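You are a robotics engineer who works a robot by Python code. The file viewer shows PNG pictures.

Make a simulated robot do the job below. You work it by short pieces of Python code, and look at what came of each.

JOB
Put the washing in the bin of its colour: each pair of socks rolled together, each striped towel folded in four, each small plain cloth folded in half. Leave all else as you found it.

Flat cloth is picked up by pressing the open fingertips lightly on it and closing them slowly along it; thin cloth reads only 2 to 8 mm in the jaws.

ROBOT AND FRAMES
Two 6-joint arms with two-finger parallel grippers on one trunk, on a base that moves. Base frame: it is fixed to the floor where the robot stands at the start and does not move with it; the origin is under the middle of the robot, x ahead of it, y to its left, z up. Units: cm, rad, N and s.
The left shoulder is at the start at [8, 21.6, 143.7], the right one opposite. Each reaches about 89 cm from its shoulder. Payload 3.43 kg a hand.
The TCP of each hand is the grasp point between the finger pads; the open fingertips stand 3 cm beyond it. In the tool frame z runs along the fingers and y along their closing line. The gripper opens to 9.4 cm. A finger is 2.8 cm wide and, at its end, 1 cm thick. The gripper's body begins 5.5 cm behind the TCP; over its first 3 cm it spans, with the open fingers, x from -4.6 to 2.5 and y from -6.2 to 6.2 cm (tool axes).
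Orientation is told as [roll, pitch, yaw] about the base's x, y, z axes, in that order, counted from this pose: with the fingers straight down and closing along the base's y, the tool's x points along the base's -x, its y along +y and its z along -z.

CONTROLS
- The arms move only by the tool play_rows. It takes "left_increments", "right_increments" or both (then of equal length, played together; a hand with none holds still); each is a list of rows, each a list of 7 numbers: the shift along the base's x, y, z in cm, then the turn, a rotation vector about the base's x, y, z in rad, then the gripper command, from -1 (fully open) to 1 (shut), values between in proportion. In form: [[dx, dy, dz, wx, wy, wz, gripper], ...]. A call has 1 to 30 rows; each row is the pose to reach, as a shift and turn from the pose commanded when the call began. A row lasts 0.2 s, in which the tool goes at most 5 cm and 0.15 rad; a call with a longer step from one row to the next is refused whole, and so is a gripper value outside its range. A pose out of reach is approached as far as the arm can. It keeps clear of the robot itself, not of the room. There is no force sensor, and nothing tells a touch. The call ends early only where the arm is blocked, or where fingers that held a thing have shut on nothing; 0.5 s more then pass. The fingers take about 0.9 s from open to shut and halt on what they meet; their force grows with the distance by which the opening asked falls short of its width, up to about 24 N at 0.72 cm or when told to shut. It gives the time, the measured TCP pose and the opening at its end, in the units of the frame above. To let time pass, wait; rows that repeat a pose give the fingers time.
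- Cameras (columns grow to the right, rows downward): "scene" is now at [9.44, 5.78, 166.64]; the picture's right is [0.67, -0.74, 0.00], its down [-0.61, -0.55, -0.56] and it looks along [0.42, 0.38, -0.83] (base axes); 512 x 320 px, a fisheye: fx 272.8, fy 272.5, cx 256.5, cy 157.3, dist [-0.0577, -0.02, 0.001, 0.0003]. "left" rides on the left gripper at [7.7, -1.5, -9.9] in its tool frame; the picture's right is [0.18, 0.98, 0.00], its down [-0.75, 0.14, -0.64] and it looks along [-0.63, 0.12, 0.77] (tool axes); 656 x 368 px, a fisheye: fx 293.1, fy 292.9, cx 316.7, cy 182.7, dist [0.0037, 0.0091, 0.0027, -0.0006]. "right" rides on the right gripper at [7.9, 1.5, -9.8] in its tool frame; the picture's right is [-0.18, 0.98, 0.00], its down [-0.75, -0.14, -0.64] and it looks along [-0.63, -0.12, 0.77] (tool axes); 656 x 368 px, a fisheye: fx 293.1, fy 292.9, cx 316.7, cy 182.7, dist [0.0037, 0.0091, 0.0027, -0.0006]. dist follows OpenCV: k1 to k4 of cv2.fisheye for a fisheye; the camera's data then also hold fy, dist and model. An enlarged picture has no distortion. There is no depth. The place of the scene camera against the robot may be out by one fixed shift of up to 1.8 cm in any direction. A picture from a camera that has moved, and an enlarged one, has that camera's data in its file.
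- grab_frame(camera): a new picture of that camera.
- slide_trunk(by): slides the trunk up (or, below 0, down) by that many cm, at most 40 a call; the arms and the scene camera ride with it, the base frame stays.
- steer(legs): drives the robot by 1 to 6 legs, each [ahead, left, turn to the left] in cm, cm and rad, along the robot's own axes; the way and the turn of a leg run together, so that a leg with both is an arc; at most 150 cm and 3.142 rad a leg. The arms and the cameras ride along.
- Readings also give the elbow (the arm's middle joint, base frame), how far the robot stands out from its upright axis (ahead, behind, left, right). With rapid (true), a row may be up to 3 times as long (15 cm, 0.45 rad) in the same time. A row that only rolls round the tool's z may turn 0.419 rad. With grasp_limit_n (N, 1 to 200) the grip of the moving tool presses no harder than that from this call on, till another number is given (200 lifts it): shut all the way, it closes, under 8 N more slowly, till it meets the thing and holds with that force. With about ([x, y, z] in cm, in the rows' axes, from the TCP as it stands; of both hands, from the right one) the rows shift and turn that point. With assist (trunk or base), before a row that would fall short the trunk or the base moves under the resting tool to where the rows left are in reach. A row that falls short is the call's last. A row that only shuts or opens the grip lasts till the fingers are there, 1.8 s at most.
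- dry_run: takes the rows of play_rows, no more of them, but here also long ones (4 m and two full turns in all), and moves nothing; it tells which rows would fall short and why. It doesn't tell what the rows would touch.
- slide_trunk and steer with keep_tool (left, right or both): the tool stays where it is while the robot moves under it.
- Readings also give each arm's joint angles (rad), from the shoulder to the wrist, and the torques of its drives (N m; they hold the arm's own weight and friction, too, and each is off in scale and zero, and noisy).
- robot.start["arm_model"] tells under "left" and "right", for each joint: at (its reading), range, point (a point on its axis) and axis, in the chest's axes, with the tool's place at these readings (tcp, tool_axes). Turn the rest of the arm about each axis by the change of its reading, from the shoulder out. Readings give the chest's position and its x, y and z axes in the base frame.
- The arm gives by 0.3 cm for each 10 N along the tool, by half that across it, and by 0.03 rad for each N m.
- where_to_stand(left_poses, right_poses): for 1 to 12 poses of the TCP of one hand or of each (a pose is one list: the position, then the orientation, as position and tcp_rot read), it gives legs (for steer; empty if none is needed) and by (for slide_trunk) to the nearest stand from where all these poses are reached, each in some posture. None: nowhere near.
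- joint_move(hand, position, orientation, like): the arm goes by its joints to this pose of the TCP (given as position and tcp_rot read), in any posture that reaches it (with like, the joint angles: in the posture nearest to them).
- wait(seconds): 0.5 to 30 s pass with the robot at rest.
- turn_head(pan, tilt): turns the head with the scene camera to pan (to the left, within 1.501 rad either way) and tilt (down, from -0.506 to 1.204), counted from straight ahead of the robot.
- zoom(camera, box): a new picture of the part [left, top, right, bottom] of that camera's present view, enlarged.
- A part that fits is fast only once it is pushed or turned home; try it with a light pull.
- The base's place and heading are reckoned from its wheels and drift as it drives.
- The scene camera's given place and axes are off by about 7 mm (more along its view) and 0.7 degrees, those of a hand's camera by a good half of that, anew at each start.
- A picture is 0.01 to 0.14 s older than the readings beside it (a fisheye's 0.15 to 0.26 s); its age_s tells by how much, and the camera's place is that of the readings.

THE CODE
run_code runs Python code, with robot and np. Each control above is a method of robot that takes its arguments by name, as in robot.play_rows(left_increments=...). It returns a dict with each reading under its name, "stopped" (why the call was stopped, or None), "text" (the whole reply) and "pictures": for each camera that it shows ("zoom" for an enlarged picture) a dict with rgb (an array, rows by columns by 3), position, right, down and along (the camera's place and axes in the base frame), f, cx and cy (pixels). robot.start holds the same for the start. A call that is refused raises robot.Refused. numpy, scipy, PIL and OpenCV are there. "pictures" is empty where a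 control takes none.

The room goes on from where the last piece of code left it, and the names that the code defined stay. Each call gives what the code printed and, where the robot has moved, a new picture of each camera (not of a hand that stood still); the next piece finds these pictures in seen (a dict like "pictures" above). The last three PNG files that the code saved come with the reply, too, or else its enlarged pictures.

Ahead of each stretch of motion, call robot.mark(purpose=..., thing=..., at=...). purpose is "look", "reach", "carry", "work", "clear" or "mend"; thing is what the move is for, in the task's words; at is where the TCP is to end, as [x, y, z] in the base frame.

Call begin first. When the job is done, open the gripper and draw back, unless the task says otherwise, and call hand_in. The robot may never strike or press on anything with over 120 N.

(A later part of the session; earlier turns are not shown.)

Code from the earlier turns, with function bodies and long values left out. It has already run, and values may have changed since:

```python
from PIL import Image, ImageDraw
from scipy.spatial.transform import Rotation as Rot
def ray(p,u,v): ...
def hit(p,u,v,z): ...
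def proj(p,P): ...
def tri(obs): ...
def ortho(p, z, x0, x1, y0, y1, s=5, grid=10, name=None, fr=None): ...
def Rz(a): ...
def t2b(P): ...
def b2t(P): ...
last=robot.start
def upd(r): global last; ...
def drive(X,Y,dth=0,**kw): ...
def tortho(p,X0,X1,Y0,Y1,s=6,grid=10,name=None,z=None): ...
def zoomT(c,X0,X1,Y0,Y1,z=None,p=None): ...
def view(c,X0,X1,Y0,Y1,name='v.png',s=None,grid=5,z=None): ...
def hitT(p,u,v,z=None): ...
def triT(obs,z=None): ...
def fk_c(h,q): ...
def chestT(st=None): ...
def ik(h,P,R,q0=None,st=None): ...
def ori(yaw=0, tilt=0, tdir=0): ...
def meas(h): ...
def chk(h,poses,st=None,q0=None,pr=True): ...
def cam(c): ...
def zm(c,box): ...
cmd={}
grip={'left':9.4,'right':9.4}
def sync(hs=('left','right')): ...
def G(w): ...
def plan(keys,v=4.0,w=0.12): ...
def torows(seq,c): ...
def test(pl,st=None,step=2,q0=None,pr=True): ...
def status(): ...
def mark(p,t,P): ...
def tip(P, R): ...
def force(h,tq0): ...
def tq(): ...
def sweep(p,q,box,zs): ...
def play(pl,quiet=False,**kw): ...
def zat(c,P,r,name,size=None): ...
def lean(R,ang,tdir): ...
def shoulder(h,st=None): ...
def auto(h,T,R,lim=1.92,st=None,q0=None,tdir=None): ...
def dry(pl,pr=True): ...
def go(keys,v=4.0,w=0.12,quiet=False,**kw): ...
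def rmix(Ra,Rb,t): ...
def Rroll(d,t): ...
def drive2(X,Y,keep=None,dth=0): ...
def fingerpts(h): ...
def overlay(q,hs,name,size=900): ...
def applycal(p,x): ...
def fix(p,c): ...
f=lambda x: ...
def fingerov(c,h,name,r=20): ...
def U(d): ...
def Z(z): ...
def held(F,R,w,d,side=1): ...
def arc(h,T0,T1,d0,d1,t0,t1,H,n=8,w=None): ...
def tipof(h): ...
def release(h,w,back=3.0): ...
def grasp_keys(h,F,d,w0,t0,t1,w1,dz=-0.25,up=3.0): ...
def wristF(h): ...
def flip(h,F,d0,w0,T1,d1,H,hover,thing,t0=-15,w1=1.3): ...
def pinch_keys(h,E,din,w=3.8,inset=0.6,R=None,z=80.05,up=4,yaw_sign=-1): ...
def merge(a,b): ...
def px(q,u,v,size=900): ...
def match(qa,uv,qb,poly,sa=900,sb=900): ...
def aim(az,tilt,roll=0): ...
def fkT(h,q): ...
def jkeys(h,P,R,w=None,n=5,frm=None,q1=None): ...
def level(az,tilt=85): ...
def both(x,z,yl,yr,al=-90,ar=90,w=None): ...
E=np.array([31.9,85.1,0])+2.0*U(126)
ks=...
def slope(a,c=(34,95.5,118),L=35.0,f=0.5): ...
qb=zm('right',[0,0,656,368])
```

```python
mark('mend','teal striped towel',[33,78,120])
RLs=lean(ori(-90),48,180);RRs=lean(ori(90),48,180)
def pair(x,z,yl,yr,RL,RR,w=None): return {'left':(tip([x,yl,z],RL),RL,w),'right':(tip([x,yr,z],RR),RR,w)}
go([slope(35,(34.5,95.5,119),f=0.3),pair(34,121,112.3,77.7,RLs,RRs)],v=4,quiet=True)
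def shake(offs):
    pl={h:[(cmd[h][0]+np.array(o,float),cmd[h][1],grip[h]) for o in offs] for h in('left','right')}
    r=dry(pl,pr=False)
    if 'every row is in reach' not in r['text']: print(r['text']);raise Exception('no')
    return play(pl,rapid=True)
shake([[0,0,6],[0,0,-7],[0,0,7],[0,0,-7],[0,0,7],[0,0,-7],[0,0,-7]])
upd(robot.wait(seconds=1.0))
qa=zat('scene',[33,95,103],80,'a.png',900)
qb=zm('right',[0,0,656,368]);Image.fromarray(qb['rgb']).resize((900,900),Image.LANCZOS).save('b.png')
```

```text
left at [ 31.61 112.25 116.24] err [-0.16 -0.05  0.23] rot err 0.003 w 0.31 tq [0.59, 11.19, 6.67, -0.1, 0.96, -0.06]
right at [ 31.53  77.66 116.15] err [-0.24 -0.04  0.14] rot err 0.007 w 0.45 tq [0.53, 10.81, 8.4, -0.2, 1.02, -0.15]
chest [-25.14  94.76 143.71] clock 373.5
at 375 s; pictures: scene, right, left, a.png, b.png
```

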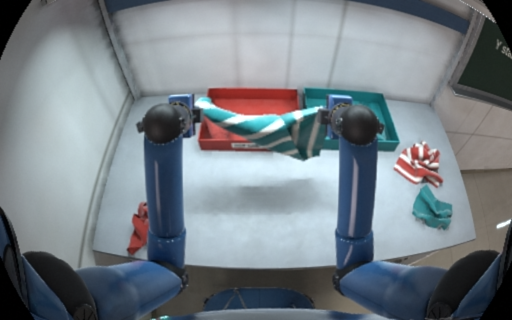

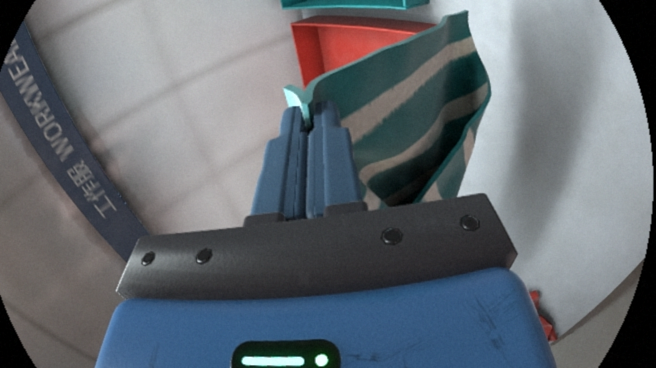

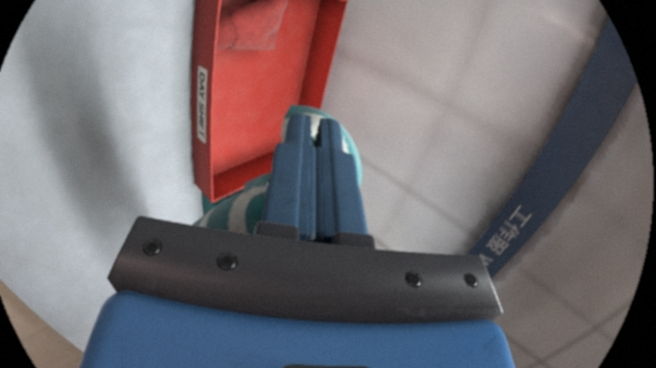

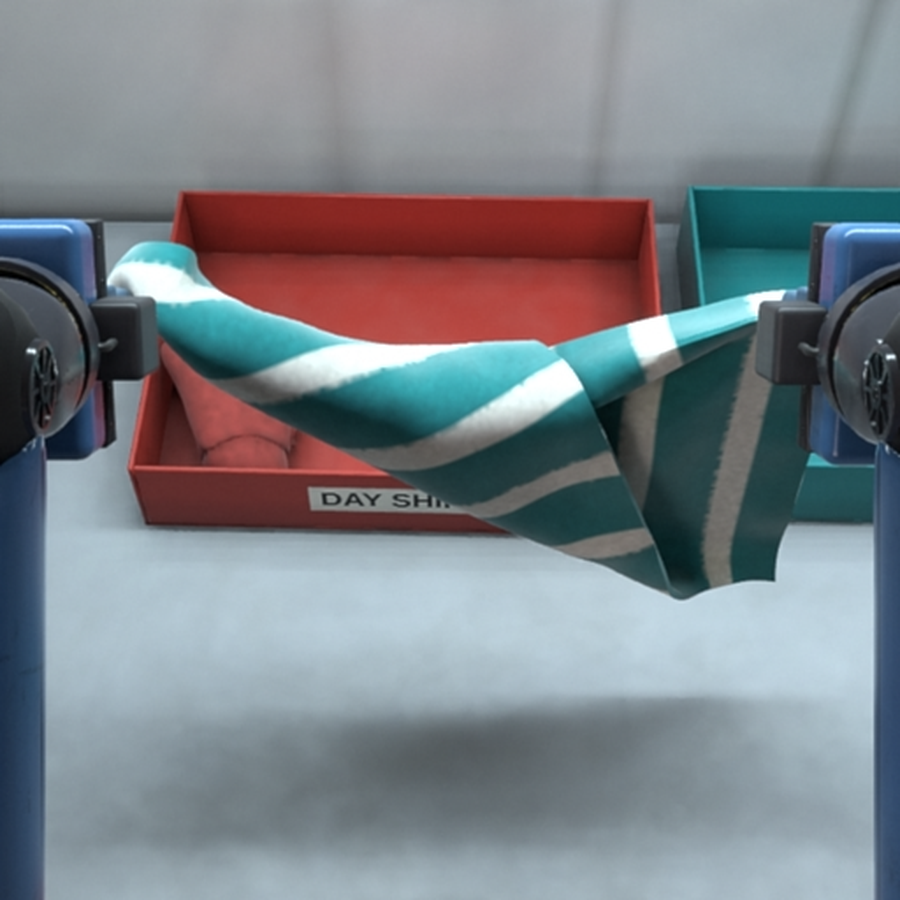

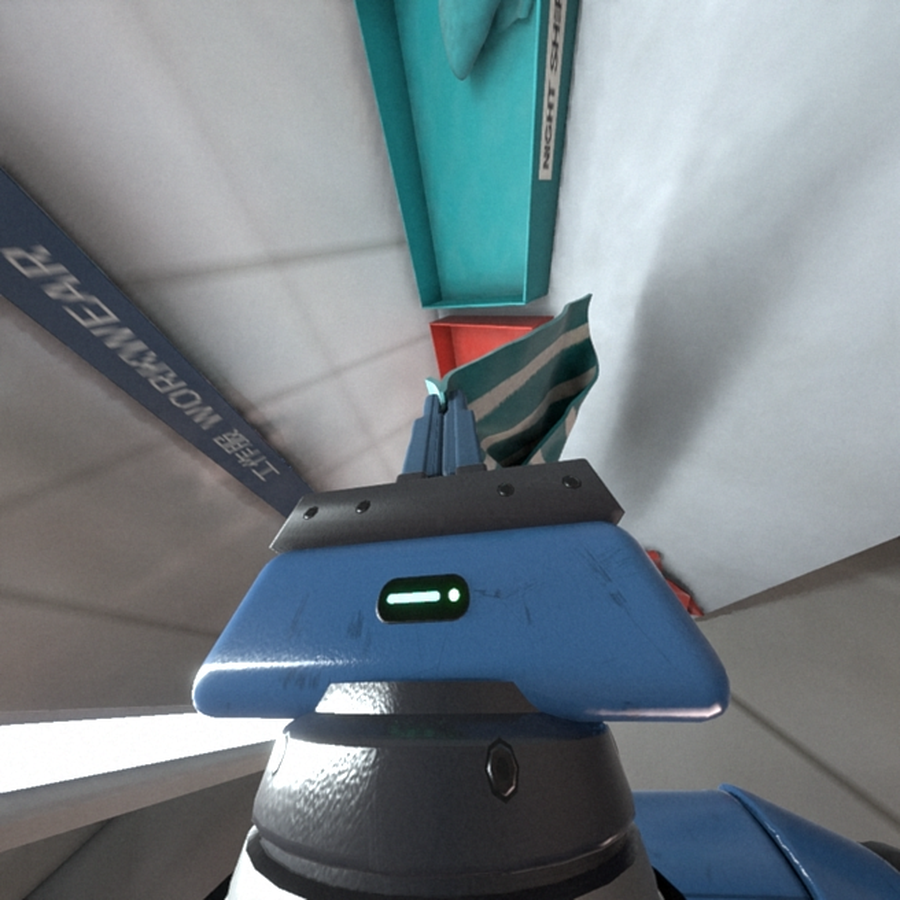

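```python
import inspect
status()
```

```text
left at [ 31.54 112.25 116.28] err [-0.23 -0.05  0.27] rot err 0.003 w 0.31 tq [0.62, 11.08, 6.61, -0.11, 1.04, -0.06]
right at [ 31.46  77.66 116.21] err [-0.31 -0.04  0.2 ] rot err 0.007 w 0.45 tq [0.25, 11.36, 8.16, -0.31, 1.12, -0.11]
chest [-25.23  94.76 143.72] clock 374.6
at 375 s; pictures: none, as the robot has not moved
```

```python
q=zat('scene',[34,95,103],90,'a.png',size=900)
Image.fromarray(cam('left')['rgb']).resize((1312,736),Image.LANCZOS).save('b.png')
Image.fromarray(cam('right')['rgb']).resize((1312,736),Image.LANCZOS).save('c.png')
```

```text
at 377 s; pictures: a.png, b.png, c.png
```

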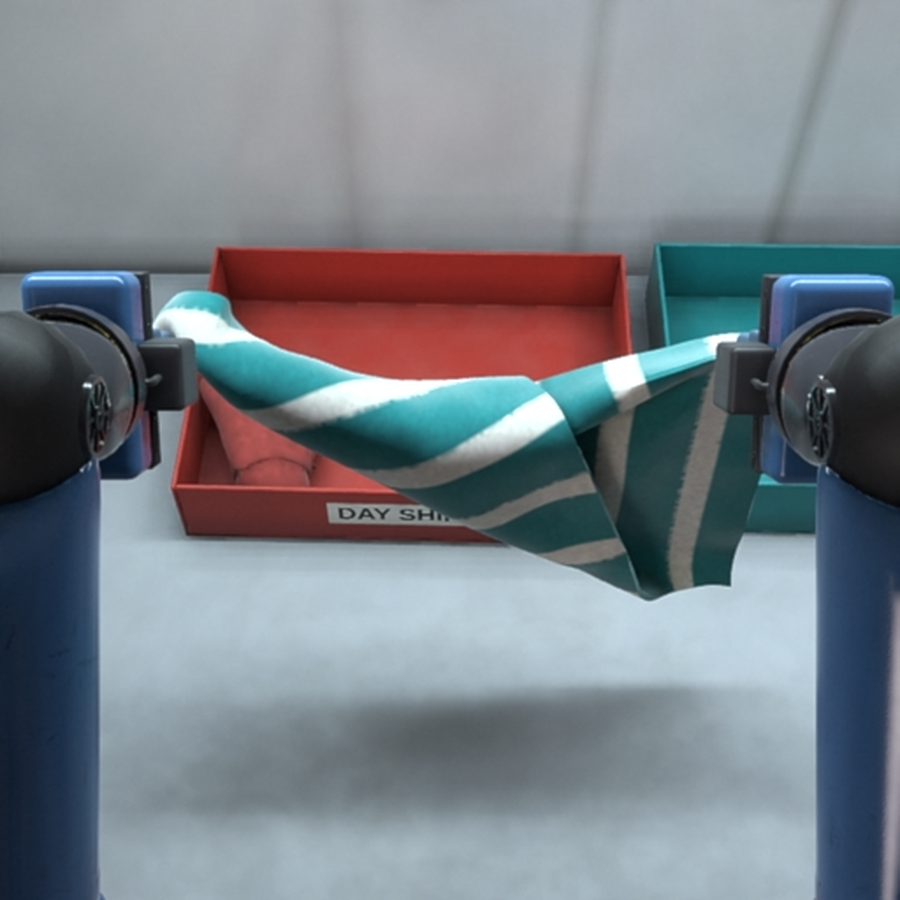

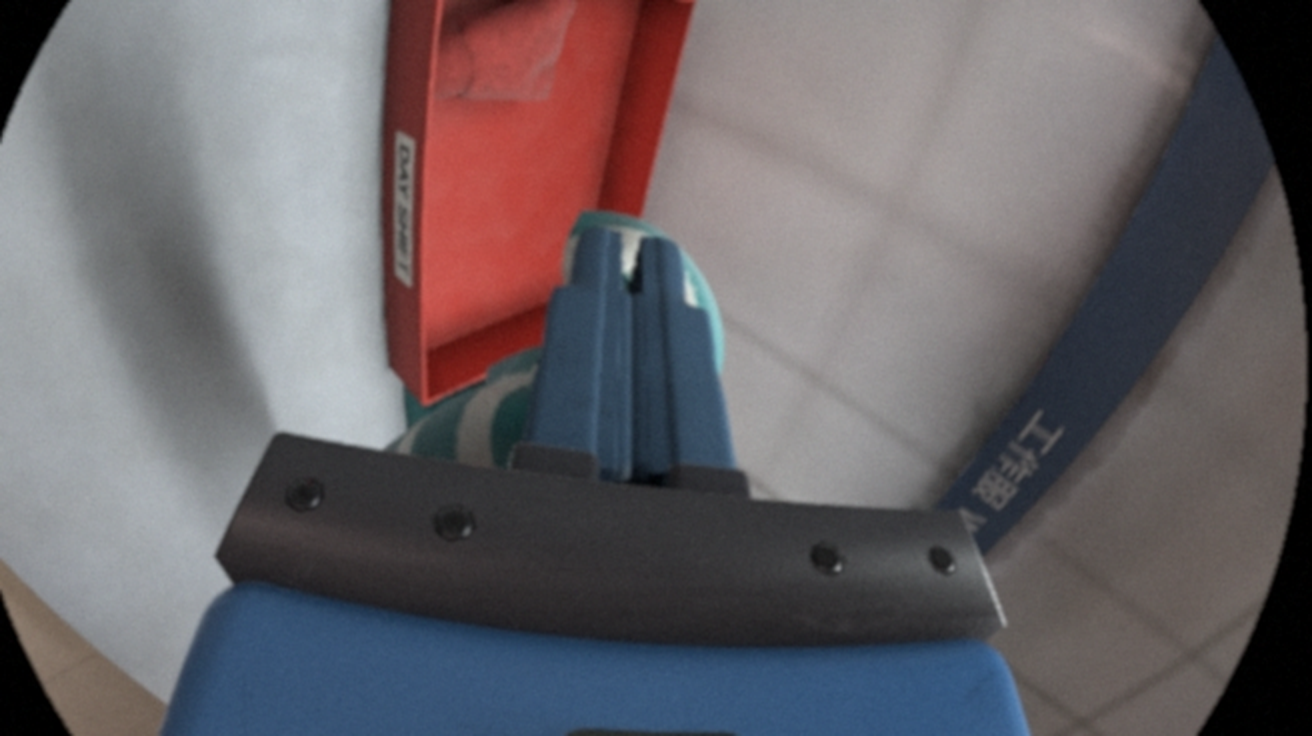

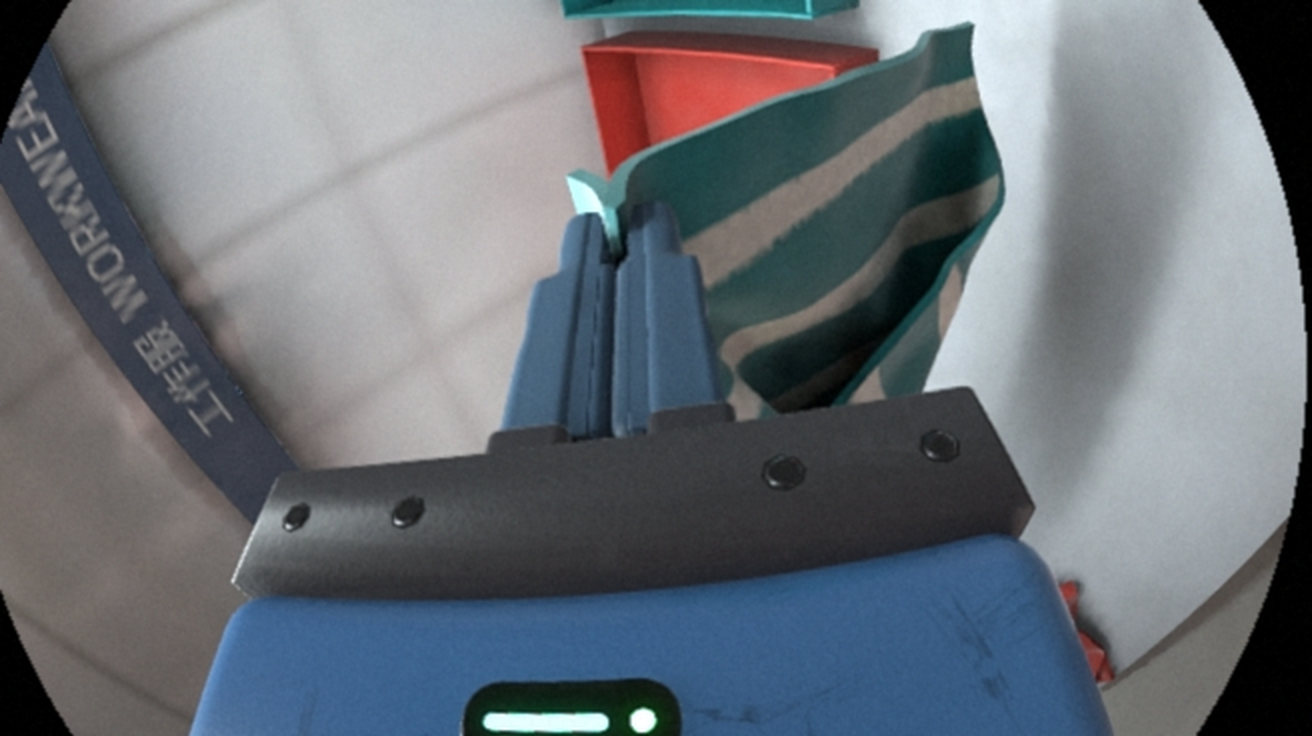

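```python
mark('mend','teal striped towel',[31.5,95,116])
offs=[(-6,0,7),(2,0,-4.5),(-6.5,0,7.5),(2,0,-4.5),(-6.5,0,7.5),(2,0,-4.5),(-6.5,0,7.5),(2,0,-4.5),(0,0,0),(0,0,0)]
r=shake(offs)
q=zat('scene',[34,95,103],90,'a.png',size=900)
status()
```

```text
left at [ 31.75 112.3  116.29] err [-0.02 -0.    0.28] rot err 0.004 w 0.31 tq [0.6, 10.47, 6.25, -0.13, 1.12, -0.05]
right at [ 31.66  77.65 116.18] err [-0.11 -0.05  0.17] rot err 0.007 w 0.45 tq [0.27, 11.61, 7.82, -0.28, 1.0, -0.13]
chest [-25.23  94.76 143.72] clock 381.2
left at [ 31.75 112.3  116.29] err [-0.02 -0.    0.28] rot err 0.004 w 0.31 tq [0.6, 10.47, 6.25, -0.13, 1.12, -0.05]
right at [ 31.66  77.65 116.18] err [-0.11 -0.05  0.17] rot err 0.007 w 0.45 tq [0.27, 11.61, 7.82, -0.28, 1.0, -0.13]
chest [-25.23  94.76 143.72] clock 381.2
at 382 s; pictures: scene, a.png
```

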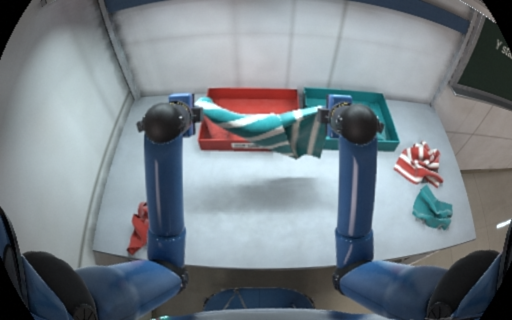

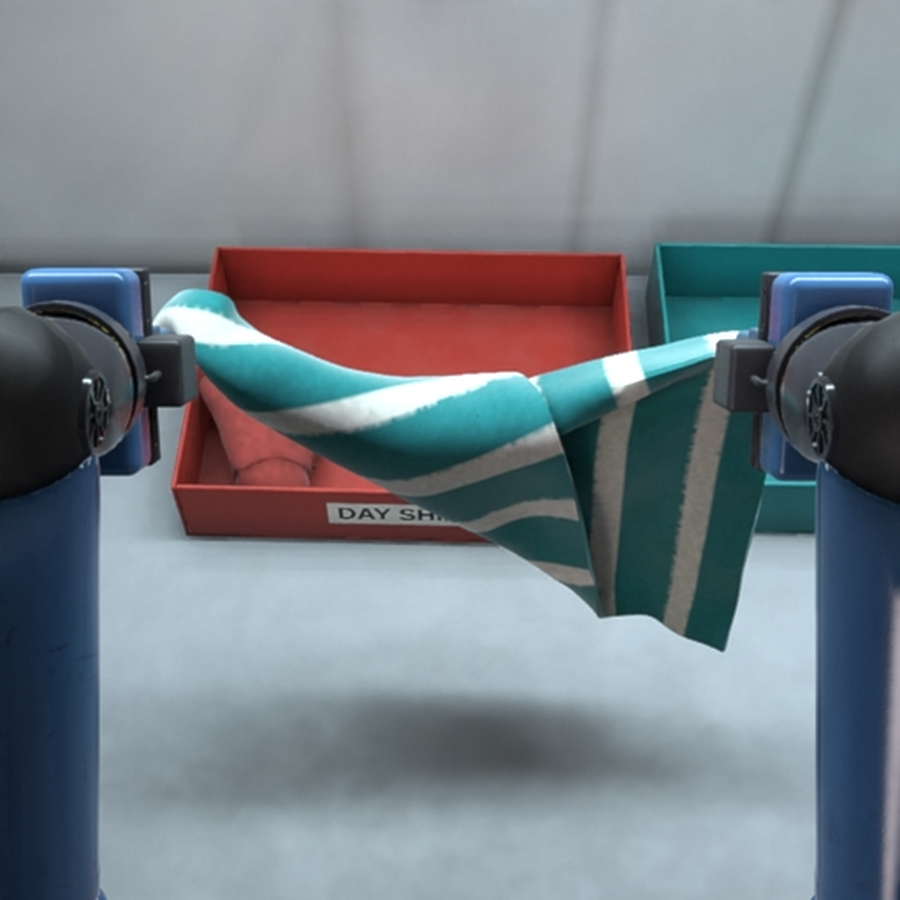

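```python
mark('mend','teal striped towel',[31.5,95,116])
TL=np.array([34,112.3,114.]);TR=np.array([34,77.7,114.])
offs=[(-6,0,7),(1.5,0,-4),(-6.5,0,7.5),(1.5,0,-4),(-6.5,0,7.5),(1.5,0,-4),(-6.5,0,7.5),(1.5,0,-4),(-6.5,0,7.5),(1.5,0,-4),(0,0,0),(0,0,0)]
ang=[58,66,74,80,80,80,80,80,80,72,64,64]
pl={'left':[],'right':[]}
for o,a in zip(offs,ang):
    RL=lean(ori(-90),a,180);RR=lean(ori(90),48,180)
    pl['left'].append((tip(TL+o,RL),RL,0));pl['right'].append((tip(TR+o,RR),RR,0))
r=dry(pl,pr=False);print(r['text'][:400])
if 'every row is in reach' in r['text']:
    play(pl,rapid=True)
q=zat('scene',[34,95,103],90,'a.png',size=900)
```

```text
every row is in reach
left at [ 31.4  112.24 115.47] err [ 0.1  -0.06  0.15] rot err 0.008 w 0.3 tq [0.74, 8.65, 7.35, -0.15, 1.24, -0.05]
right at [ 31.81  77.69 116.05] err [ 0.04 -0.01  0.04] rot err 0.007 w 0.45 tq [0.43, 11.54, 8.05, -0.2, 1.21, -0.11]
chest [-25.01  94.76 143.71] clock 386.1
at 387 s; pictures: scene, left, a.png
```

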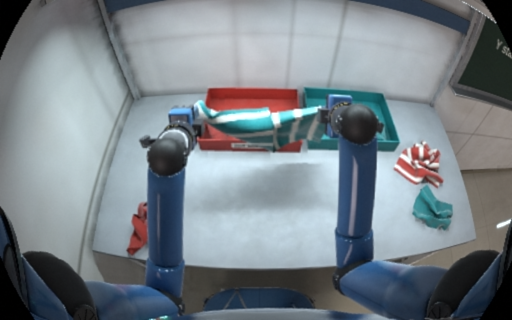

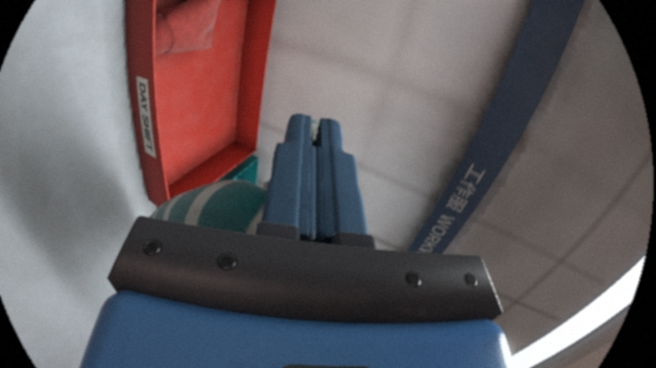

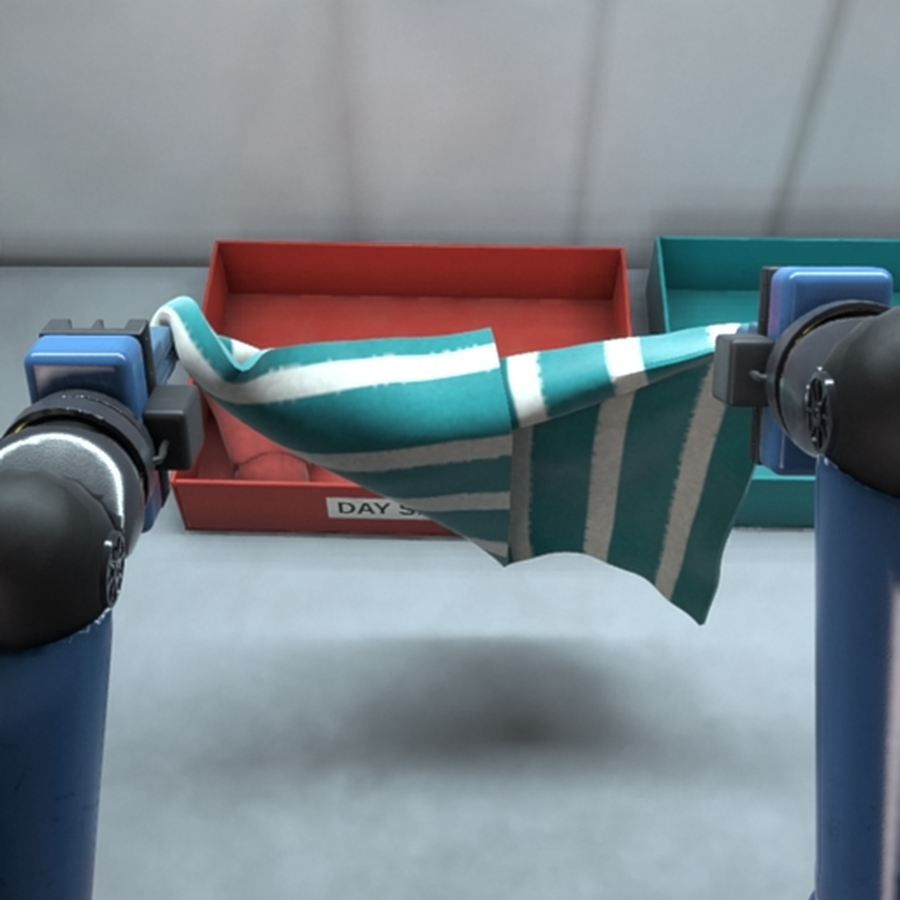

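```python
mark('mend','teal striped towel',[31.5,95,116])
offs=[(-6,0,7),(1.5,0,-4),(-6.5,0,7.5),(1.5,0,-4),(-6.5,0,7.5),(1.5,0,-4),(-2,0,0),(-2,0,0)]
ang=[72,80,80,80,80,74,66,64]
pl={'left':[],'right':[]}
for o,a in zip(offs,ang):
    RL=lean(ori(-90),a,180);RR=lean(ori(90),48,180)
    pl['left'].append((tip(TL+o,RL),RL,0));pl['right'].append((tip(TR+o,RR),RR,0))
r=dry(pl,pr=False);print(r['text'][:400])
if 'every row is in reach' in r['text']:
    play(pl,rapid=True)
q=zat('scene',[34,95,103],90,'a.png',size=900)
```

```text
every row is in reach
left at [ 29.05 112.32 115.53] err [-0.25  0.02  0.21] rot err 0.008 w 0.3 tq [0.49, 7.9, 7.19, -0.12, 1.13, -0.04]
right at [ 29.39  77.73 116.21] err [-0.38  0.03  0.2 ] rot err 0.007 w 0.45 tq [0.45, 11.04, 7.89, -0.17, 1.06, -0.14]
chest [-25.21  94.77 143.72] clock 390.2
at 391 s; pictures: scene, right, left, a.png
```

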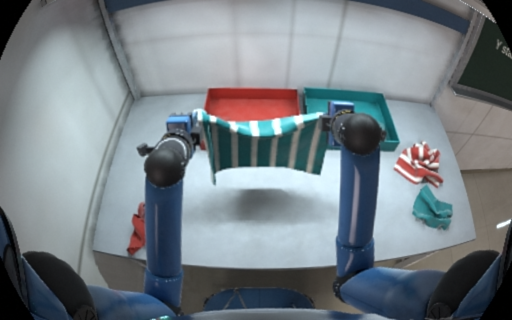

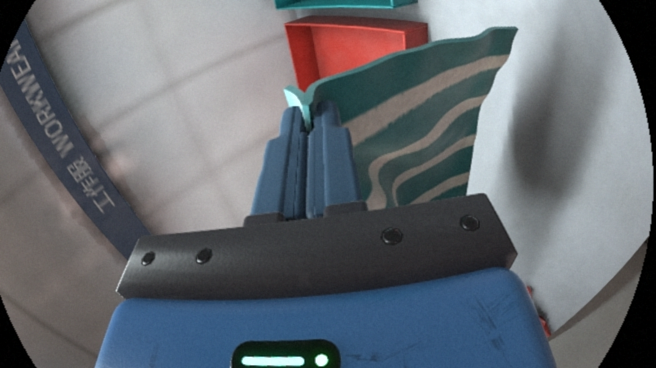

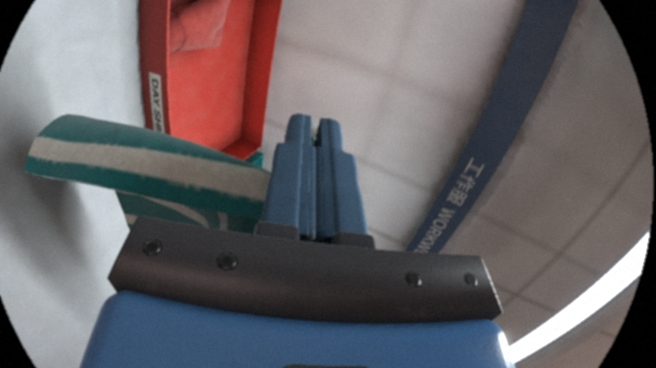

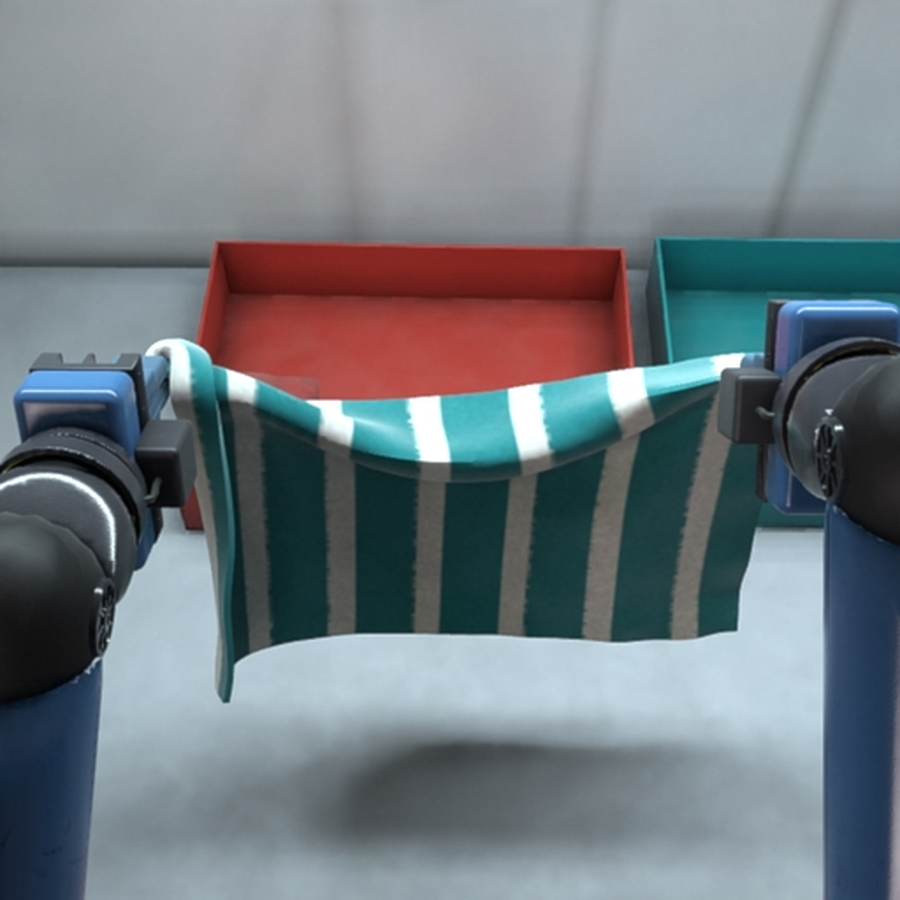

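```python
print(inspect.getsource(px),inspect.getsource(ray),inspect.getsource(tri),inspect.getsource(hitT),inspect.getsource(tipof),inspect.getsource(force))
qs=q
def hitX(q,uv,X):
    o,d=ray(q,uv) if False else (None,None)
print(tipof('left'),tipof('right'))
pR=cam('right');pL=cam('left')
Image.fromarray(pL['rgb']).resize((1312,736),Image.LANCZOS).save('b.png')
Image.fromarray(pR['rgb']).resize((1312,736),Image.LANCZOS).save('c.png')
```

```text
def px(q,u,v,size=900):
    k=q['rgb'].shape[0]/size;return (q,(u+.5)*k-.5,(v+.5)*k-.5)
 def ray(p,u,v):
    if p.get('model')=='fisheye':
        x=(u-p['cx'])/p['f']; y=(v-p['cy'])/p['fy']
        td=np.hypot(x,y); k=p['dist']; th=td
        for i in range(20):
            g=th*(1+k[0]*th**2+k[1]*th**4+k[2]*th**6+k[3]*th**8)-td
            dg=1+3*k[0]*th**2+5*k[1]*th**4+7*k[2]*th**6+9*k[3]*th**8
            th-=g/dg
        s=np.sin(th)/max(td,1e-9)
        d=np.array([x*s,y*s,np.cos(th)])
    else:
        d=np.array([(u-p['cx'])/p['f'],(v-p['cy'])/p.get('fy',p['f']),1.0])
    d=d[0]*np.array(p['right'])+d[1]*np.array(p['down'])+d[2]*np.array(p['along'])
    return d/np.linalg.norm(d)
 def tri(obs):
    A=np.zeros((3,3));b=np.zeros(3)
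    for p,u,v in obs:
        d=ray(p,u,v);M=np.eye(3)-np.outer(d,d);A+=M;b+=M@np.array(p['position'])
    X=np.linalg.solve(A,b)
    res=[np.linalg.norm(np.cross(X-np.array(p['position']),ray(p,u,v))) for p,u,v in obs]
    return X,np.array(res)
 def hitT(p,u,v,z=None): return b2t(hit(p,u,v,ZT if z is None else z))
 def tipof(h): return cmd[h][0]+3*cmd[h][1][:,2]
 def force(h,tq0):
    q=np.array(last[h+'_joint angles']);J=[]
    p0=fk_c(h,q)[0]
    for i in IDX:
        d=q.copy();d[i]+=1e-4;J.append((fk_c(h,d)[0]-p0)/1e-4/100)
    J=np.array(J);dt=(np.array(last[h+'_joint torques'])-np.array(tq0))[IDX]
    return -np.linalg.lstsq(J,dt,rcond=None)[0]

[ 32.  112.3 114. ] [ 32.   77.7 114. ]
at 394 s; pictures: b.png, c.png
```

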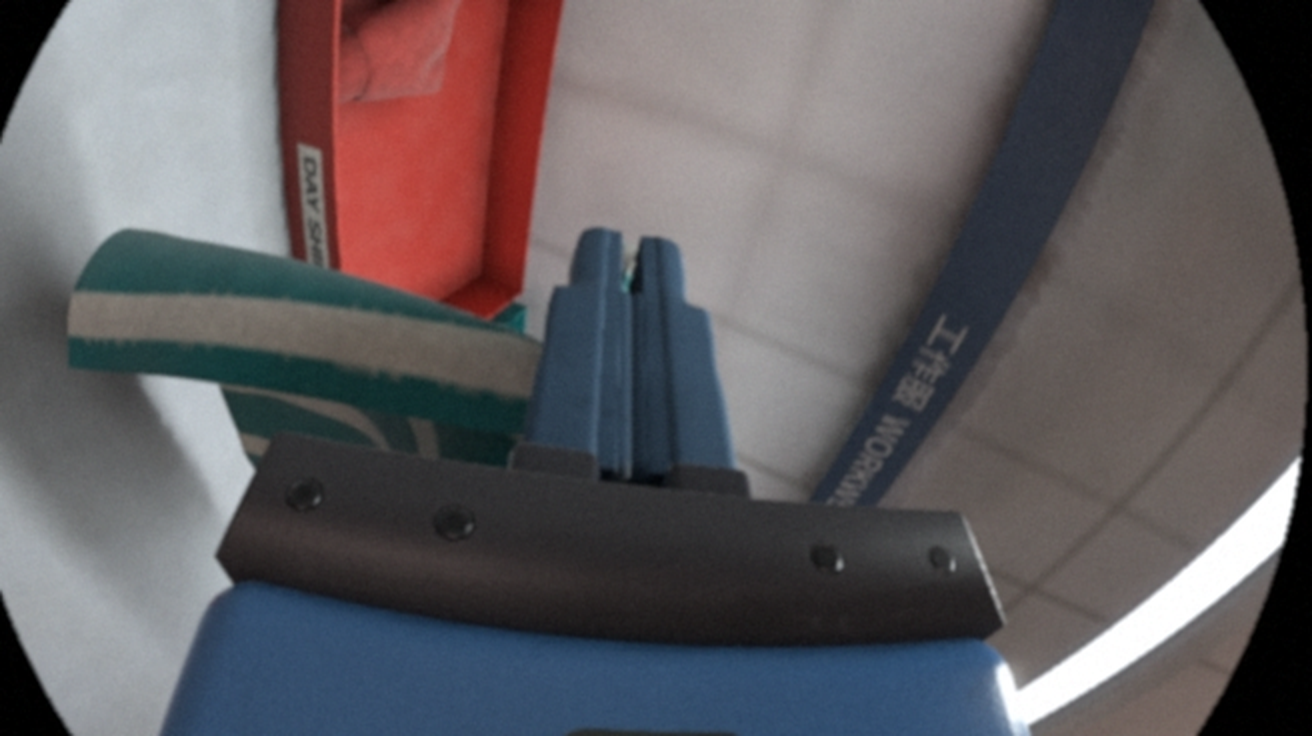

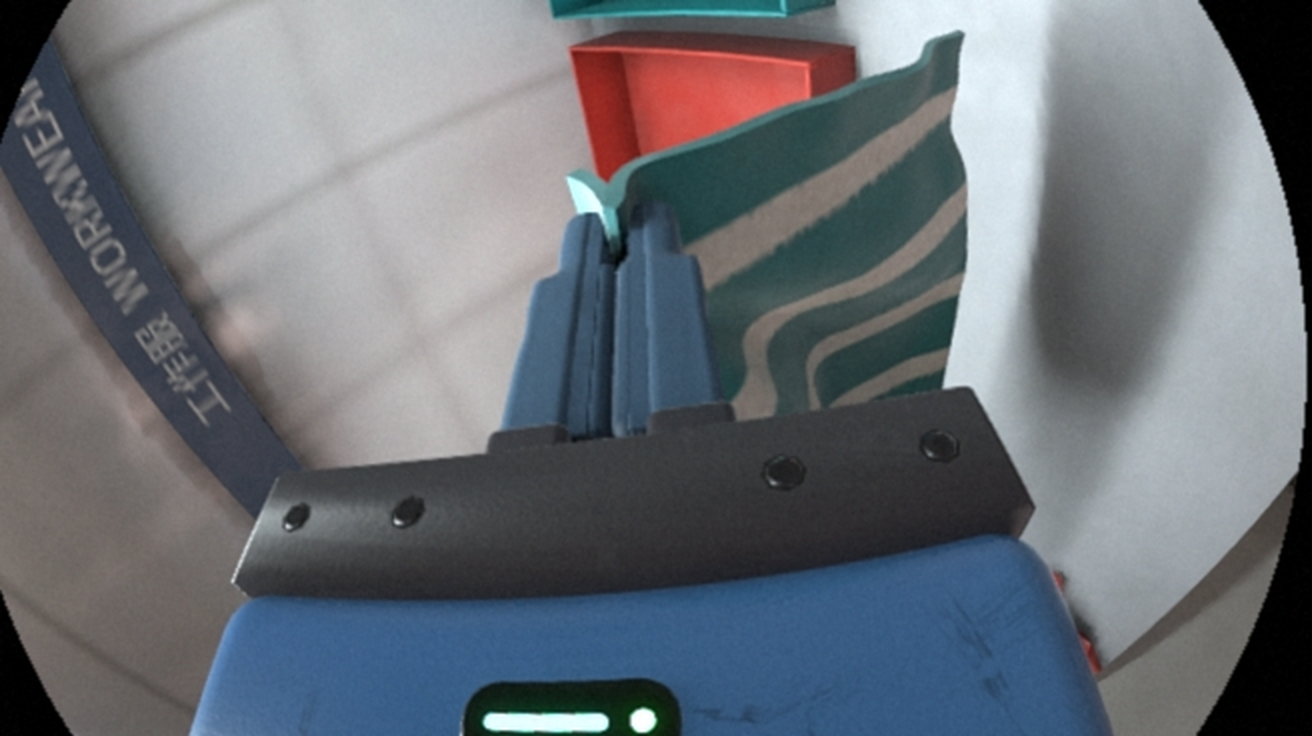

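```python
def P2(p,u,v): return (p,(u+.5)/2-.5,(v+.5)/2-.5)
def triT(obs):
    X,res=tri(obs);return np.round(b2t(X),1),np.round(res,2)
print('C',triT([px(qs,737,630),P2(pR,962,33)]))
print('D',triT([px(qs,225,702),P2(pL,70,367)]))
print('S7',triT([px(qs,684,638),P2(pR,952,100)]))
print('S6',triT([px(qs,598,641),P2(pR,966,200)]))
print('S5',triT([px(qs,512,635),P2(pR,963,288)]))
print('S4',triT([px(qs,428,632),P2(pR,947,362)]))
def hitX(o,X):
    p,u,v=o;a=b2t(np.array(p['position']));d=b2t(np.array(p['position'])+ray(p,u,v))-a
    return np.round(a+d*(X-a[0])/d[0],1)
for uv in [(684,638),(598,641),(512,635),(428,632),(343,633),(258,650)]: print(hitX(px(qs,*uv),30))
for uv in [(730,358),(625,370),(523,390),(425,398),(330,402),(237,372),(175,345)]: print('top',hitX(px(qs,*uv),32))
```

```text
C (array([30.5, 75.1, 90.8]), array([1.35, 1.35]))
D (array([ 20.8, 108.4,  98.3]), array([1.14, 1.14]))
S7 (array([30.6, 78.8, 90.5]), array([1.82, 1.82]))
S6 (array([29.8, 84.8, 90.3]), array([1.3, 1.3]))
S5 (array([29.6, 90.8, 90.6]), array([0.81, 0.81]))
S4 (array([29.7, 96.7, 90.9]), array([0.79, 0.79]))
[30.  77.8 87.9]
[30.  84.  87.4]
[30.  90.4 88.3]
[30.  96.5 88.7]
[ 30.  102.7  88.5]
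[ 30.  109.2  85.9]
top [ 32.   79.8 115.8]
top [ 32.   85.4 114.8]
top [ 32.   90.9 113.1]
top [ 32.   96.5 112.4]
top [ 32.  101.9 112.1]
top [ 32.  106.9 114.6]
top [ 32.  109.9 116.8]
at 394 s; pictures: none, as the robot has not moved
```

```python
mark('work','teal striped towel',[14,95,112])
RL=lean(ori(-90),72,180);RR=lean(ori(90),40,180)
for x in [14,16,18,20,22]:
    ks=[{'left':(tip([x,114.6,110],RL),RL,None),'right':(tip([x,75.7,110],RR),RR,None)}]
    pl=plan(ks,v=2.5);r=dry(pl,pr=False);print(x,r['text'][:200])
    if 'every row is in reach' in r['text']: break
go(pl)
q=zat('scene',[x,95,100],100,'a.png',size=900)
```

```text
14 right hand would fall short: row 5, 6, 7, 8 (row 5: joint 3 at its end (1 is at the shoulder); short by 0.8 cm and 0.0 rad; no clear posture reaches the last pose from here; it does with the base -7.1
16 right hand would fall short: row 5, 6, 7 (row 5: joint 3 at its end (1 is at the shoulder); short by 0.7 cm and 0.0 rad; the last pose is in reach with the trunk moved by 5.0 cm; with assist the robot
18 right hand would fall short: row 5, 6 (row 5: joint 3 at its end (1 is at the shoulder); short by 0.5 cm and 0.0 rad; the last pose is in reach with the trunk moved by 5.0 cm; with assist the robot lo
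20 every row is in reach
left at [ 16.74 114.37 111.27] err [-0.41 -0.23  0.34] rot err 0.016 w 0.3 tq [4.5, -0.59, 8.6, -1.32, 1.04, -0.11]
right at [ 17.65  75.96 112.57] err [-0.43  0.26  0.27] rot err 0.020 w 0.45 tq [3.8, 5.28, 7.55, -2.72, 0.62, -0.09]
chest [-25.36  94.76 143.72] clock 396.7
at 397 s; pictures: scene, right, left, a.png
```

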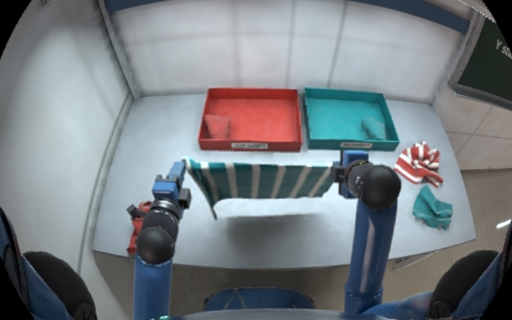

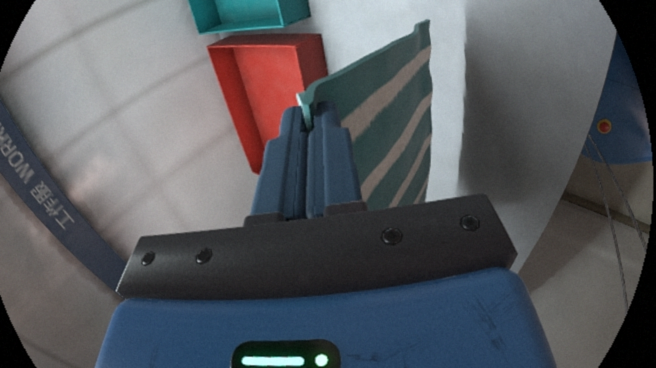

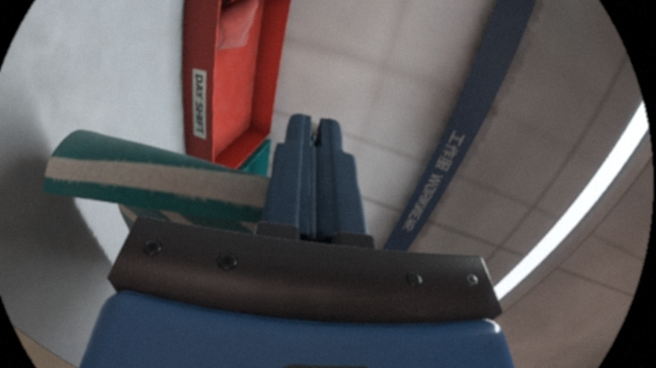

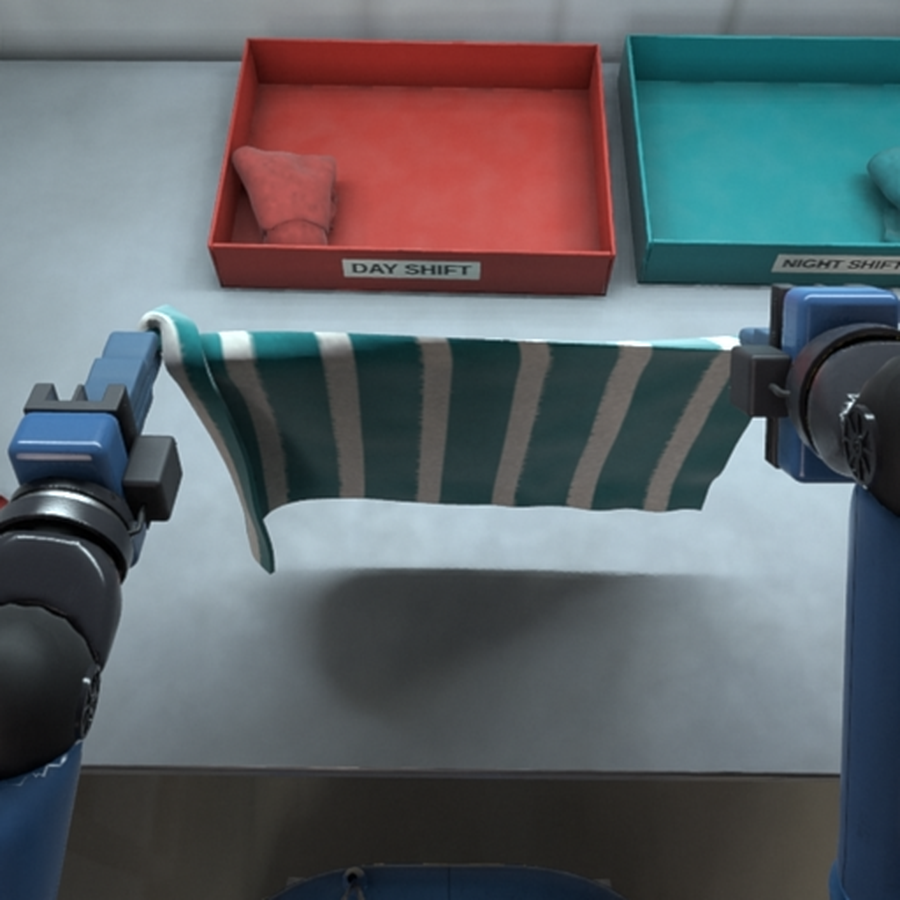

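```python
mark('work','teal striped towel',[38,95,84])
def pr(x,z,al,ar,yl=114.2,yr=76.2,w=None): return pair(x,z,yl,yr,lean(ori(-90),al,180),lean(ori(90),ar,180),w)
ks=[dict(pr(17,108.5,72,54),v=1.5),dict(pr(14,106.5,72,60),v=1.5),dict(pr(15,103.5,70,58),v=1.5),dict(pr(23,99,64,50),v=2.5),dict(pr(32.5,91,54,42),v=2.5),dict(pr(39.5,83,48,36),v=2.5)]
pl=plan(ks);r=dry(pl,pr=False);print(r['text'][:400],len(pl['left']))
```

```text
right hand would fall short: row 1, 2, 3, 4, 5, 6 (row 1: joint 3 at its end (1 is at the shoulder); short by 1.5 cm and 0.087 rad; another posture of the arm reaches the last pose; with assist the robot looks for a place from which the rows are in reach) 21
at 397 s; pictures: scene
```

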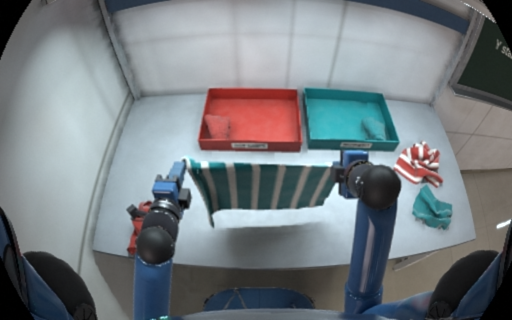

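```python
print(np.round(last['right_joint angles'],2),np.round(last['left_joint angles'],2))
print([np.round(j['range'],2) for j in robot.start['arm_model']['right']['joints']] if 'joints' in robot.start['arm_model']['right'] else robot.start['arm_model']['right'])
for x,z in [(20,110),(17,108),(14,106),(14,103)]:
    for a in [20,30,40,50,60,70,80]:
        R=lean(ori(90),a,180);q_,e=ik('right',tip([x,76.2,z],R),R);print(x,z,a,np.round(q_,2),round(e,2))
```

```text
[-0.1  -0.16  0.    2.56 -0.05 -1.7  -1.5 ] [-0.12 -0.58  0.    2.46 -0.16 -0.64 -1.41]
{'at': [-0.63146, 0.31224, 0.0, 1.44601, -0.0007, -1.75249, 0.62849], 'range': [[-1.8675, 1.8675], [-1.15192, 2.16421], [0.0, 0.0], [0.03491, 2.56563], [-2.86234, 2.86234], [-2.00713, 2.00713], [-3.00197, 3.00197]], 'point': [[7.97, -21.58, 10.21], [7.97, -21.58, 0.02], [10.67, -19.6, -10.33], [19.81, -12.92, -33.33], [28.43, -6.62, -35.07], [45.55, 5.9, -31.04], [45.59, 5.92, -38.04]], 'axis': [[0.0002, 0.0001, -1.0], [0.5903, -0.8072, 0.0], [0.0, 0.0, 0.0], [0.5903, -0.8072, 0.0], [0.793, 0.5799, 0.1865], [0.5902, -0.8073, 0.0007], [0.0052, 0.0029, -1.0]], 'slides': [False, False, False, False, False, False, False], 'tcp': [45.66, 5.96, -51.54], 'tool_axes': [[-1.0, -0.0027, -0.0052], [-0.0027, 1.0, 0.0029], [0.0052, 0.0029, -1.0]]}
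20 110 20 [-0.1   0.03  0.    2.4  -0.04 -2.01 -1.5 ] 3.19
20 110 30 [-0.11 -0.01  0.    2.49 -0.06 -1.96 -1.49] 0.0
20 110 40 [-0.13 -0.16  0.    2.54 -0.09 -1.69 -1.48] 0.0
20 110 50 [-0.15 -0.31  0.    2.56 -0.12 -1.38 -1.45] 0.0
20 110 60 [-0.17 -0.45  0.    2.53 -0.17 -1.05 -1.39] 0.0
20 110 70 [-0.19 -0.55  0.    2.46 -0.28 -0.72 -1.29] 0.0
20 110 80 [-0.21 -0.6   0.    2.36 -0.52 -0.42 -1.05] 0.0
17 108 20 [-0.11 -0.06  0.    2.46 -0.04 -2.01 -1.49] 2.01
17 108 30 [-0.13 -0.14  0.    2.54 -0.07 -1.88 -1.48] 0.0
17 108 40 [-0.15 -0.29  0.    2.57 -0.1  -1.59 -1.45] 0.42
17 108 50 [-0.18 -0.45  0.    2.57 -0.15 -1.26 -1.41] 0.27
17 108 60 [-0.21 -0.57  0.    2.53 -0.23 -0.93 -1.33] 0.0
17 108 70 [-0.24 -0.66  0.    2.45 -0.4  -0.61 -1.16] 0.0
17 108 80 [-0.26 -0.7   0.    2.34 -0.81 -0.36 -0.74] 0.0
14 106 20 [-0.13 -0.15  0.    2.52 -0.05 -2.01 -1.47] 0.65
14 106 30 [-0.15 -0.27  0.    2.57 -0.08 -1.78 -1.45] 0.39
14 106 40 [-0.18 -0.43  0.    2.57 -0.12 -1.45 -1.41] 1.02
14 106 50 [-0.22 -0.58  0.    2.57 -0.19 -1.13 -1.34] 0.31
14 106 60 [-0.26 -0.69  0.    2.51 -0.32 -0.81 -1.21] 0.0
14 106 70 [-0.31 -0.76  0.    2.42 -0.6  -0.54 -0.92] 0.0
14 106 80 [-0.35 -0.78  0.    2.3  -1.21 -0.37 -0.32] 0.0
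14 103 20 [-0.13 -0.19  0.    2.46 -0.05 -1.92 -1.47] 0.0
14 103 30 [-0.15 -0.33  0.    2.51 -0.08 -1.66 -1.45] 0.0
14 103 40 [-0.18 -0.48  0.    2.52 -0.12 -1.35 -1.4 ] 0.0
14 103 50 [-0.22 -0.61  0.    2.49 -0.2  -1.03 -1.32] 0.0
14 103 60 [-0.26 -0.7   0.    2.42 -0.35 -0.72 -1.16] 0.0
14 103 70 [-0.31 -0.75  0.    2.32 -0.7  -0.47 -0.81] 0.0
14 103 80 [-0.35 -0.76  0.    2.2  -1.42 -0.35 -0.1 ] 0.0
at 397 s; pictures: none, as the robot has not moved
```

```python
ks=[dict(pr(18,108,72,30),v=1.5),dict(pr(14.5,105.5,72,25),v=1.5),dict(pr(15.5,103,70,24),v=1.5),dict(pr(23,98.5,64,24),v=2.5),dict(pr(32.5,90.5,54,26),v=2.5),dict(pr(39.5,83,46,28),v=2.5)]
go(ks)
q=view('scene',0,50,65,125,'a.png')
```

```text
left at [ 37.03 114.11  85.22] err [-0.31 -0.09  0.14] rot err 0.009 w 0.3 tq [3.61, 11.43, 7.57, -0.58, 0.73, -0.09]
right at [37.72 76.29 85.82] err [-0.37  0.09  0.17] rot err 0.010 w 0.45 tq [2.72, 13.82, 9.83, -1.28, 0.6, -0.05]
chest [-25.09  94.74 143.72] clock 405.5
at 406 s; pictures: scene, right, left, a.png
```

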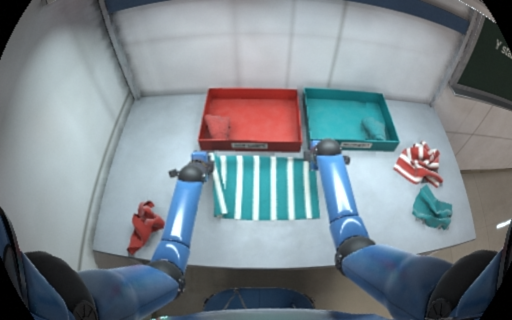

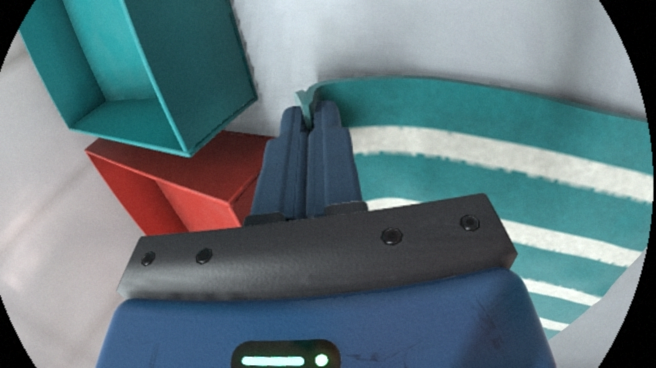

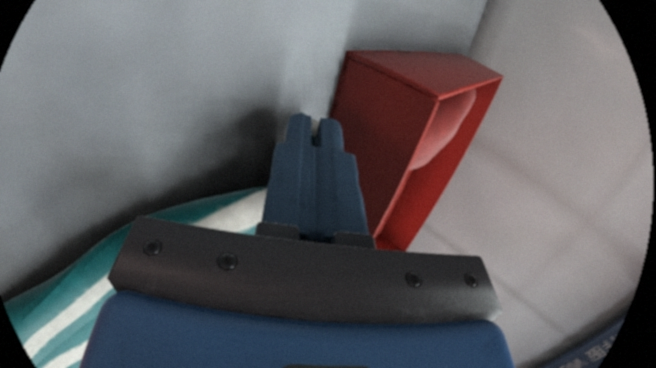

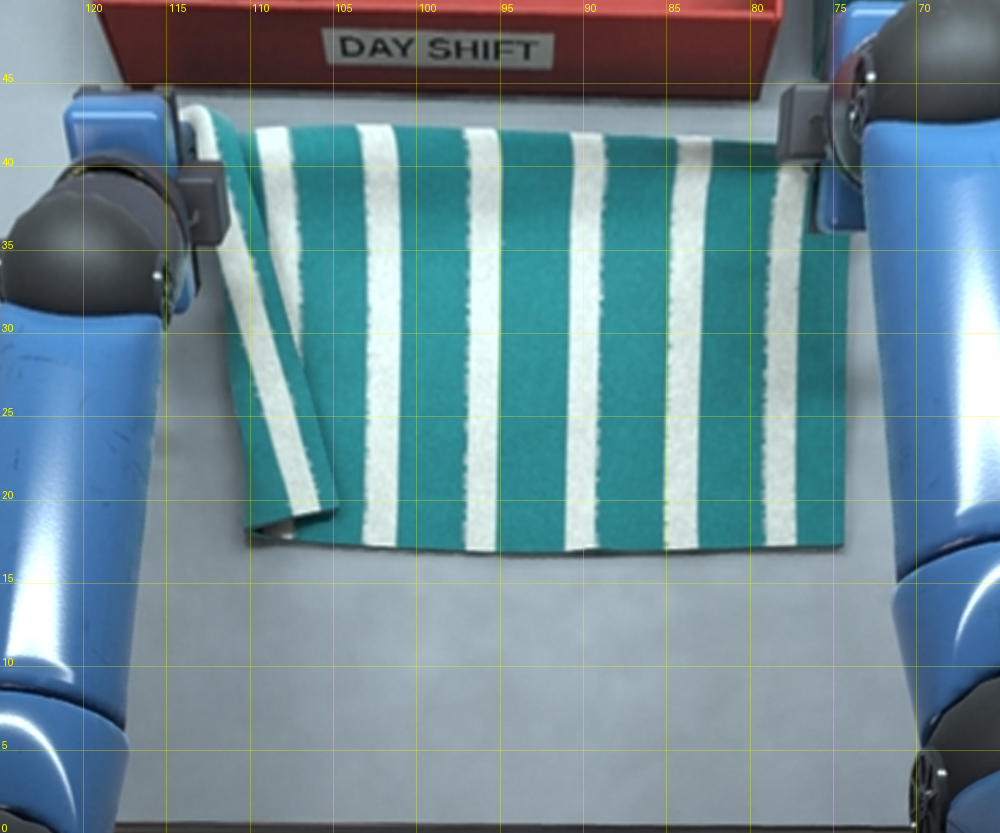

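```python
mark('clear','teal striped towel',[30,121,92])
RL=cmd['left'][1]
R2=lean(ori(-90),20,180)
go([{'left':(tip([39.5,114.2,82.8],RL),RL,3.0),'n':3},{'n':1},{'left':(tip([38,118.5,84.5],RL),RL,4.0),'n':2},{'left':(tip([32,120,90],R2),R2,5.0),'n':3}])
q=view('scene',0,50,65,125,'a.png')
```

```text
left at [ 31.07 119.98  92.98] err [ 0.1  -0.02  0.16] rot err 0.007 w 5.0 tq [0.29, 11.91, 7.23, 0.05, 0.51, -0.05]
right at [37.71 76.21 85.9 ] err [-0.38  0.01  0.25] rot err 0.005 w 0.45 tq [0.13, 14.73, 9.5, -0.18, 0.69, -0.05]
chest [-25.21  94.76 143.72] clock 409.4
at 409 s; pictures: scene, left, a.png
```

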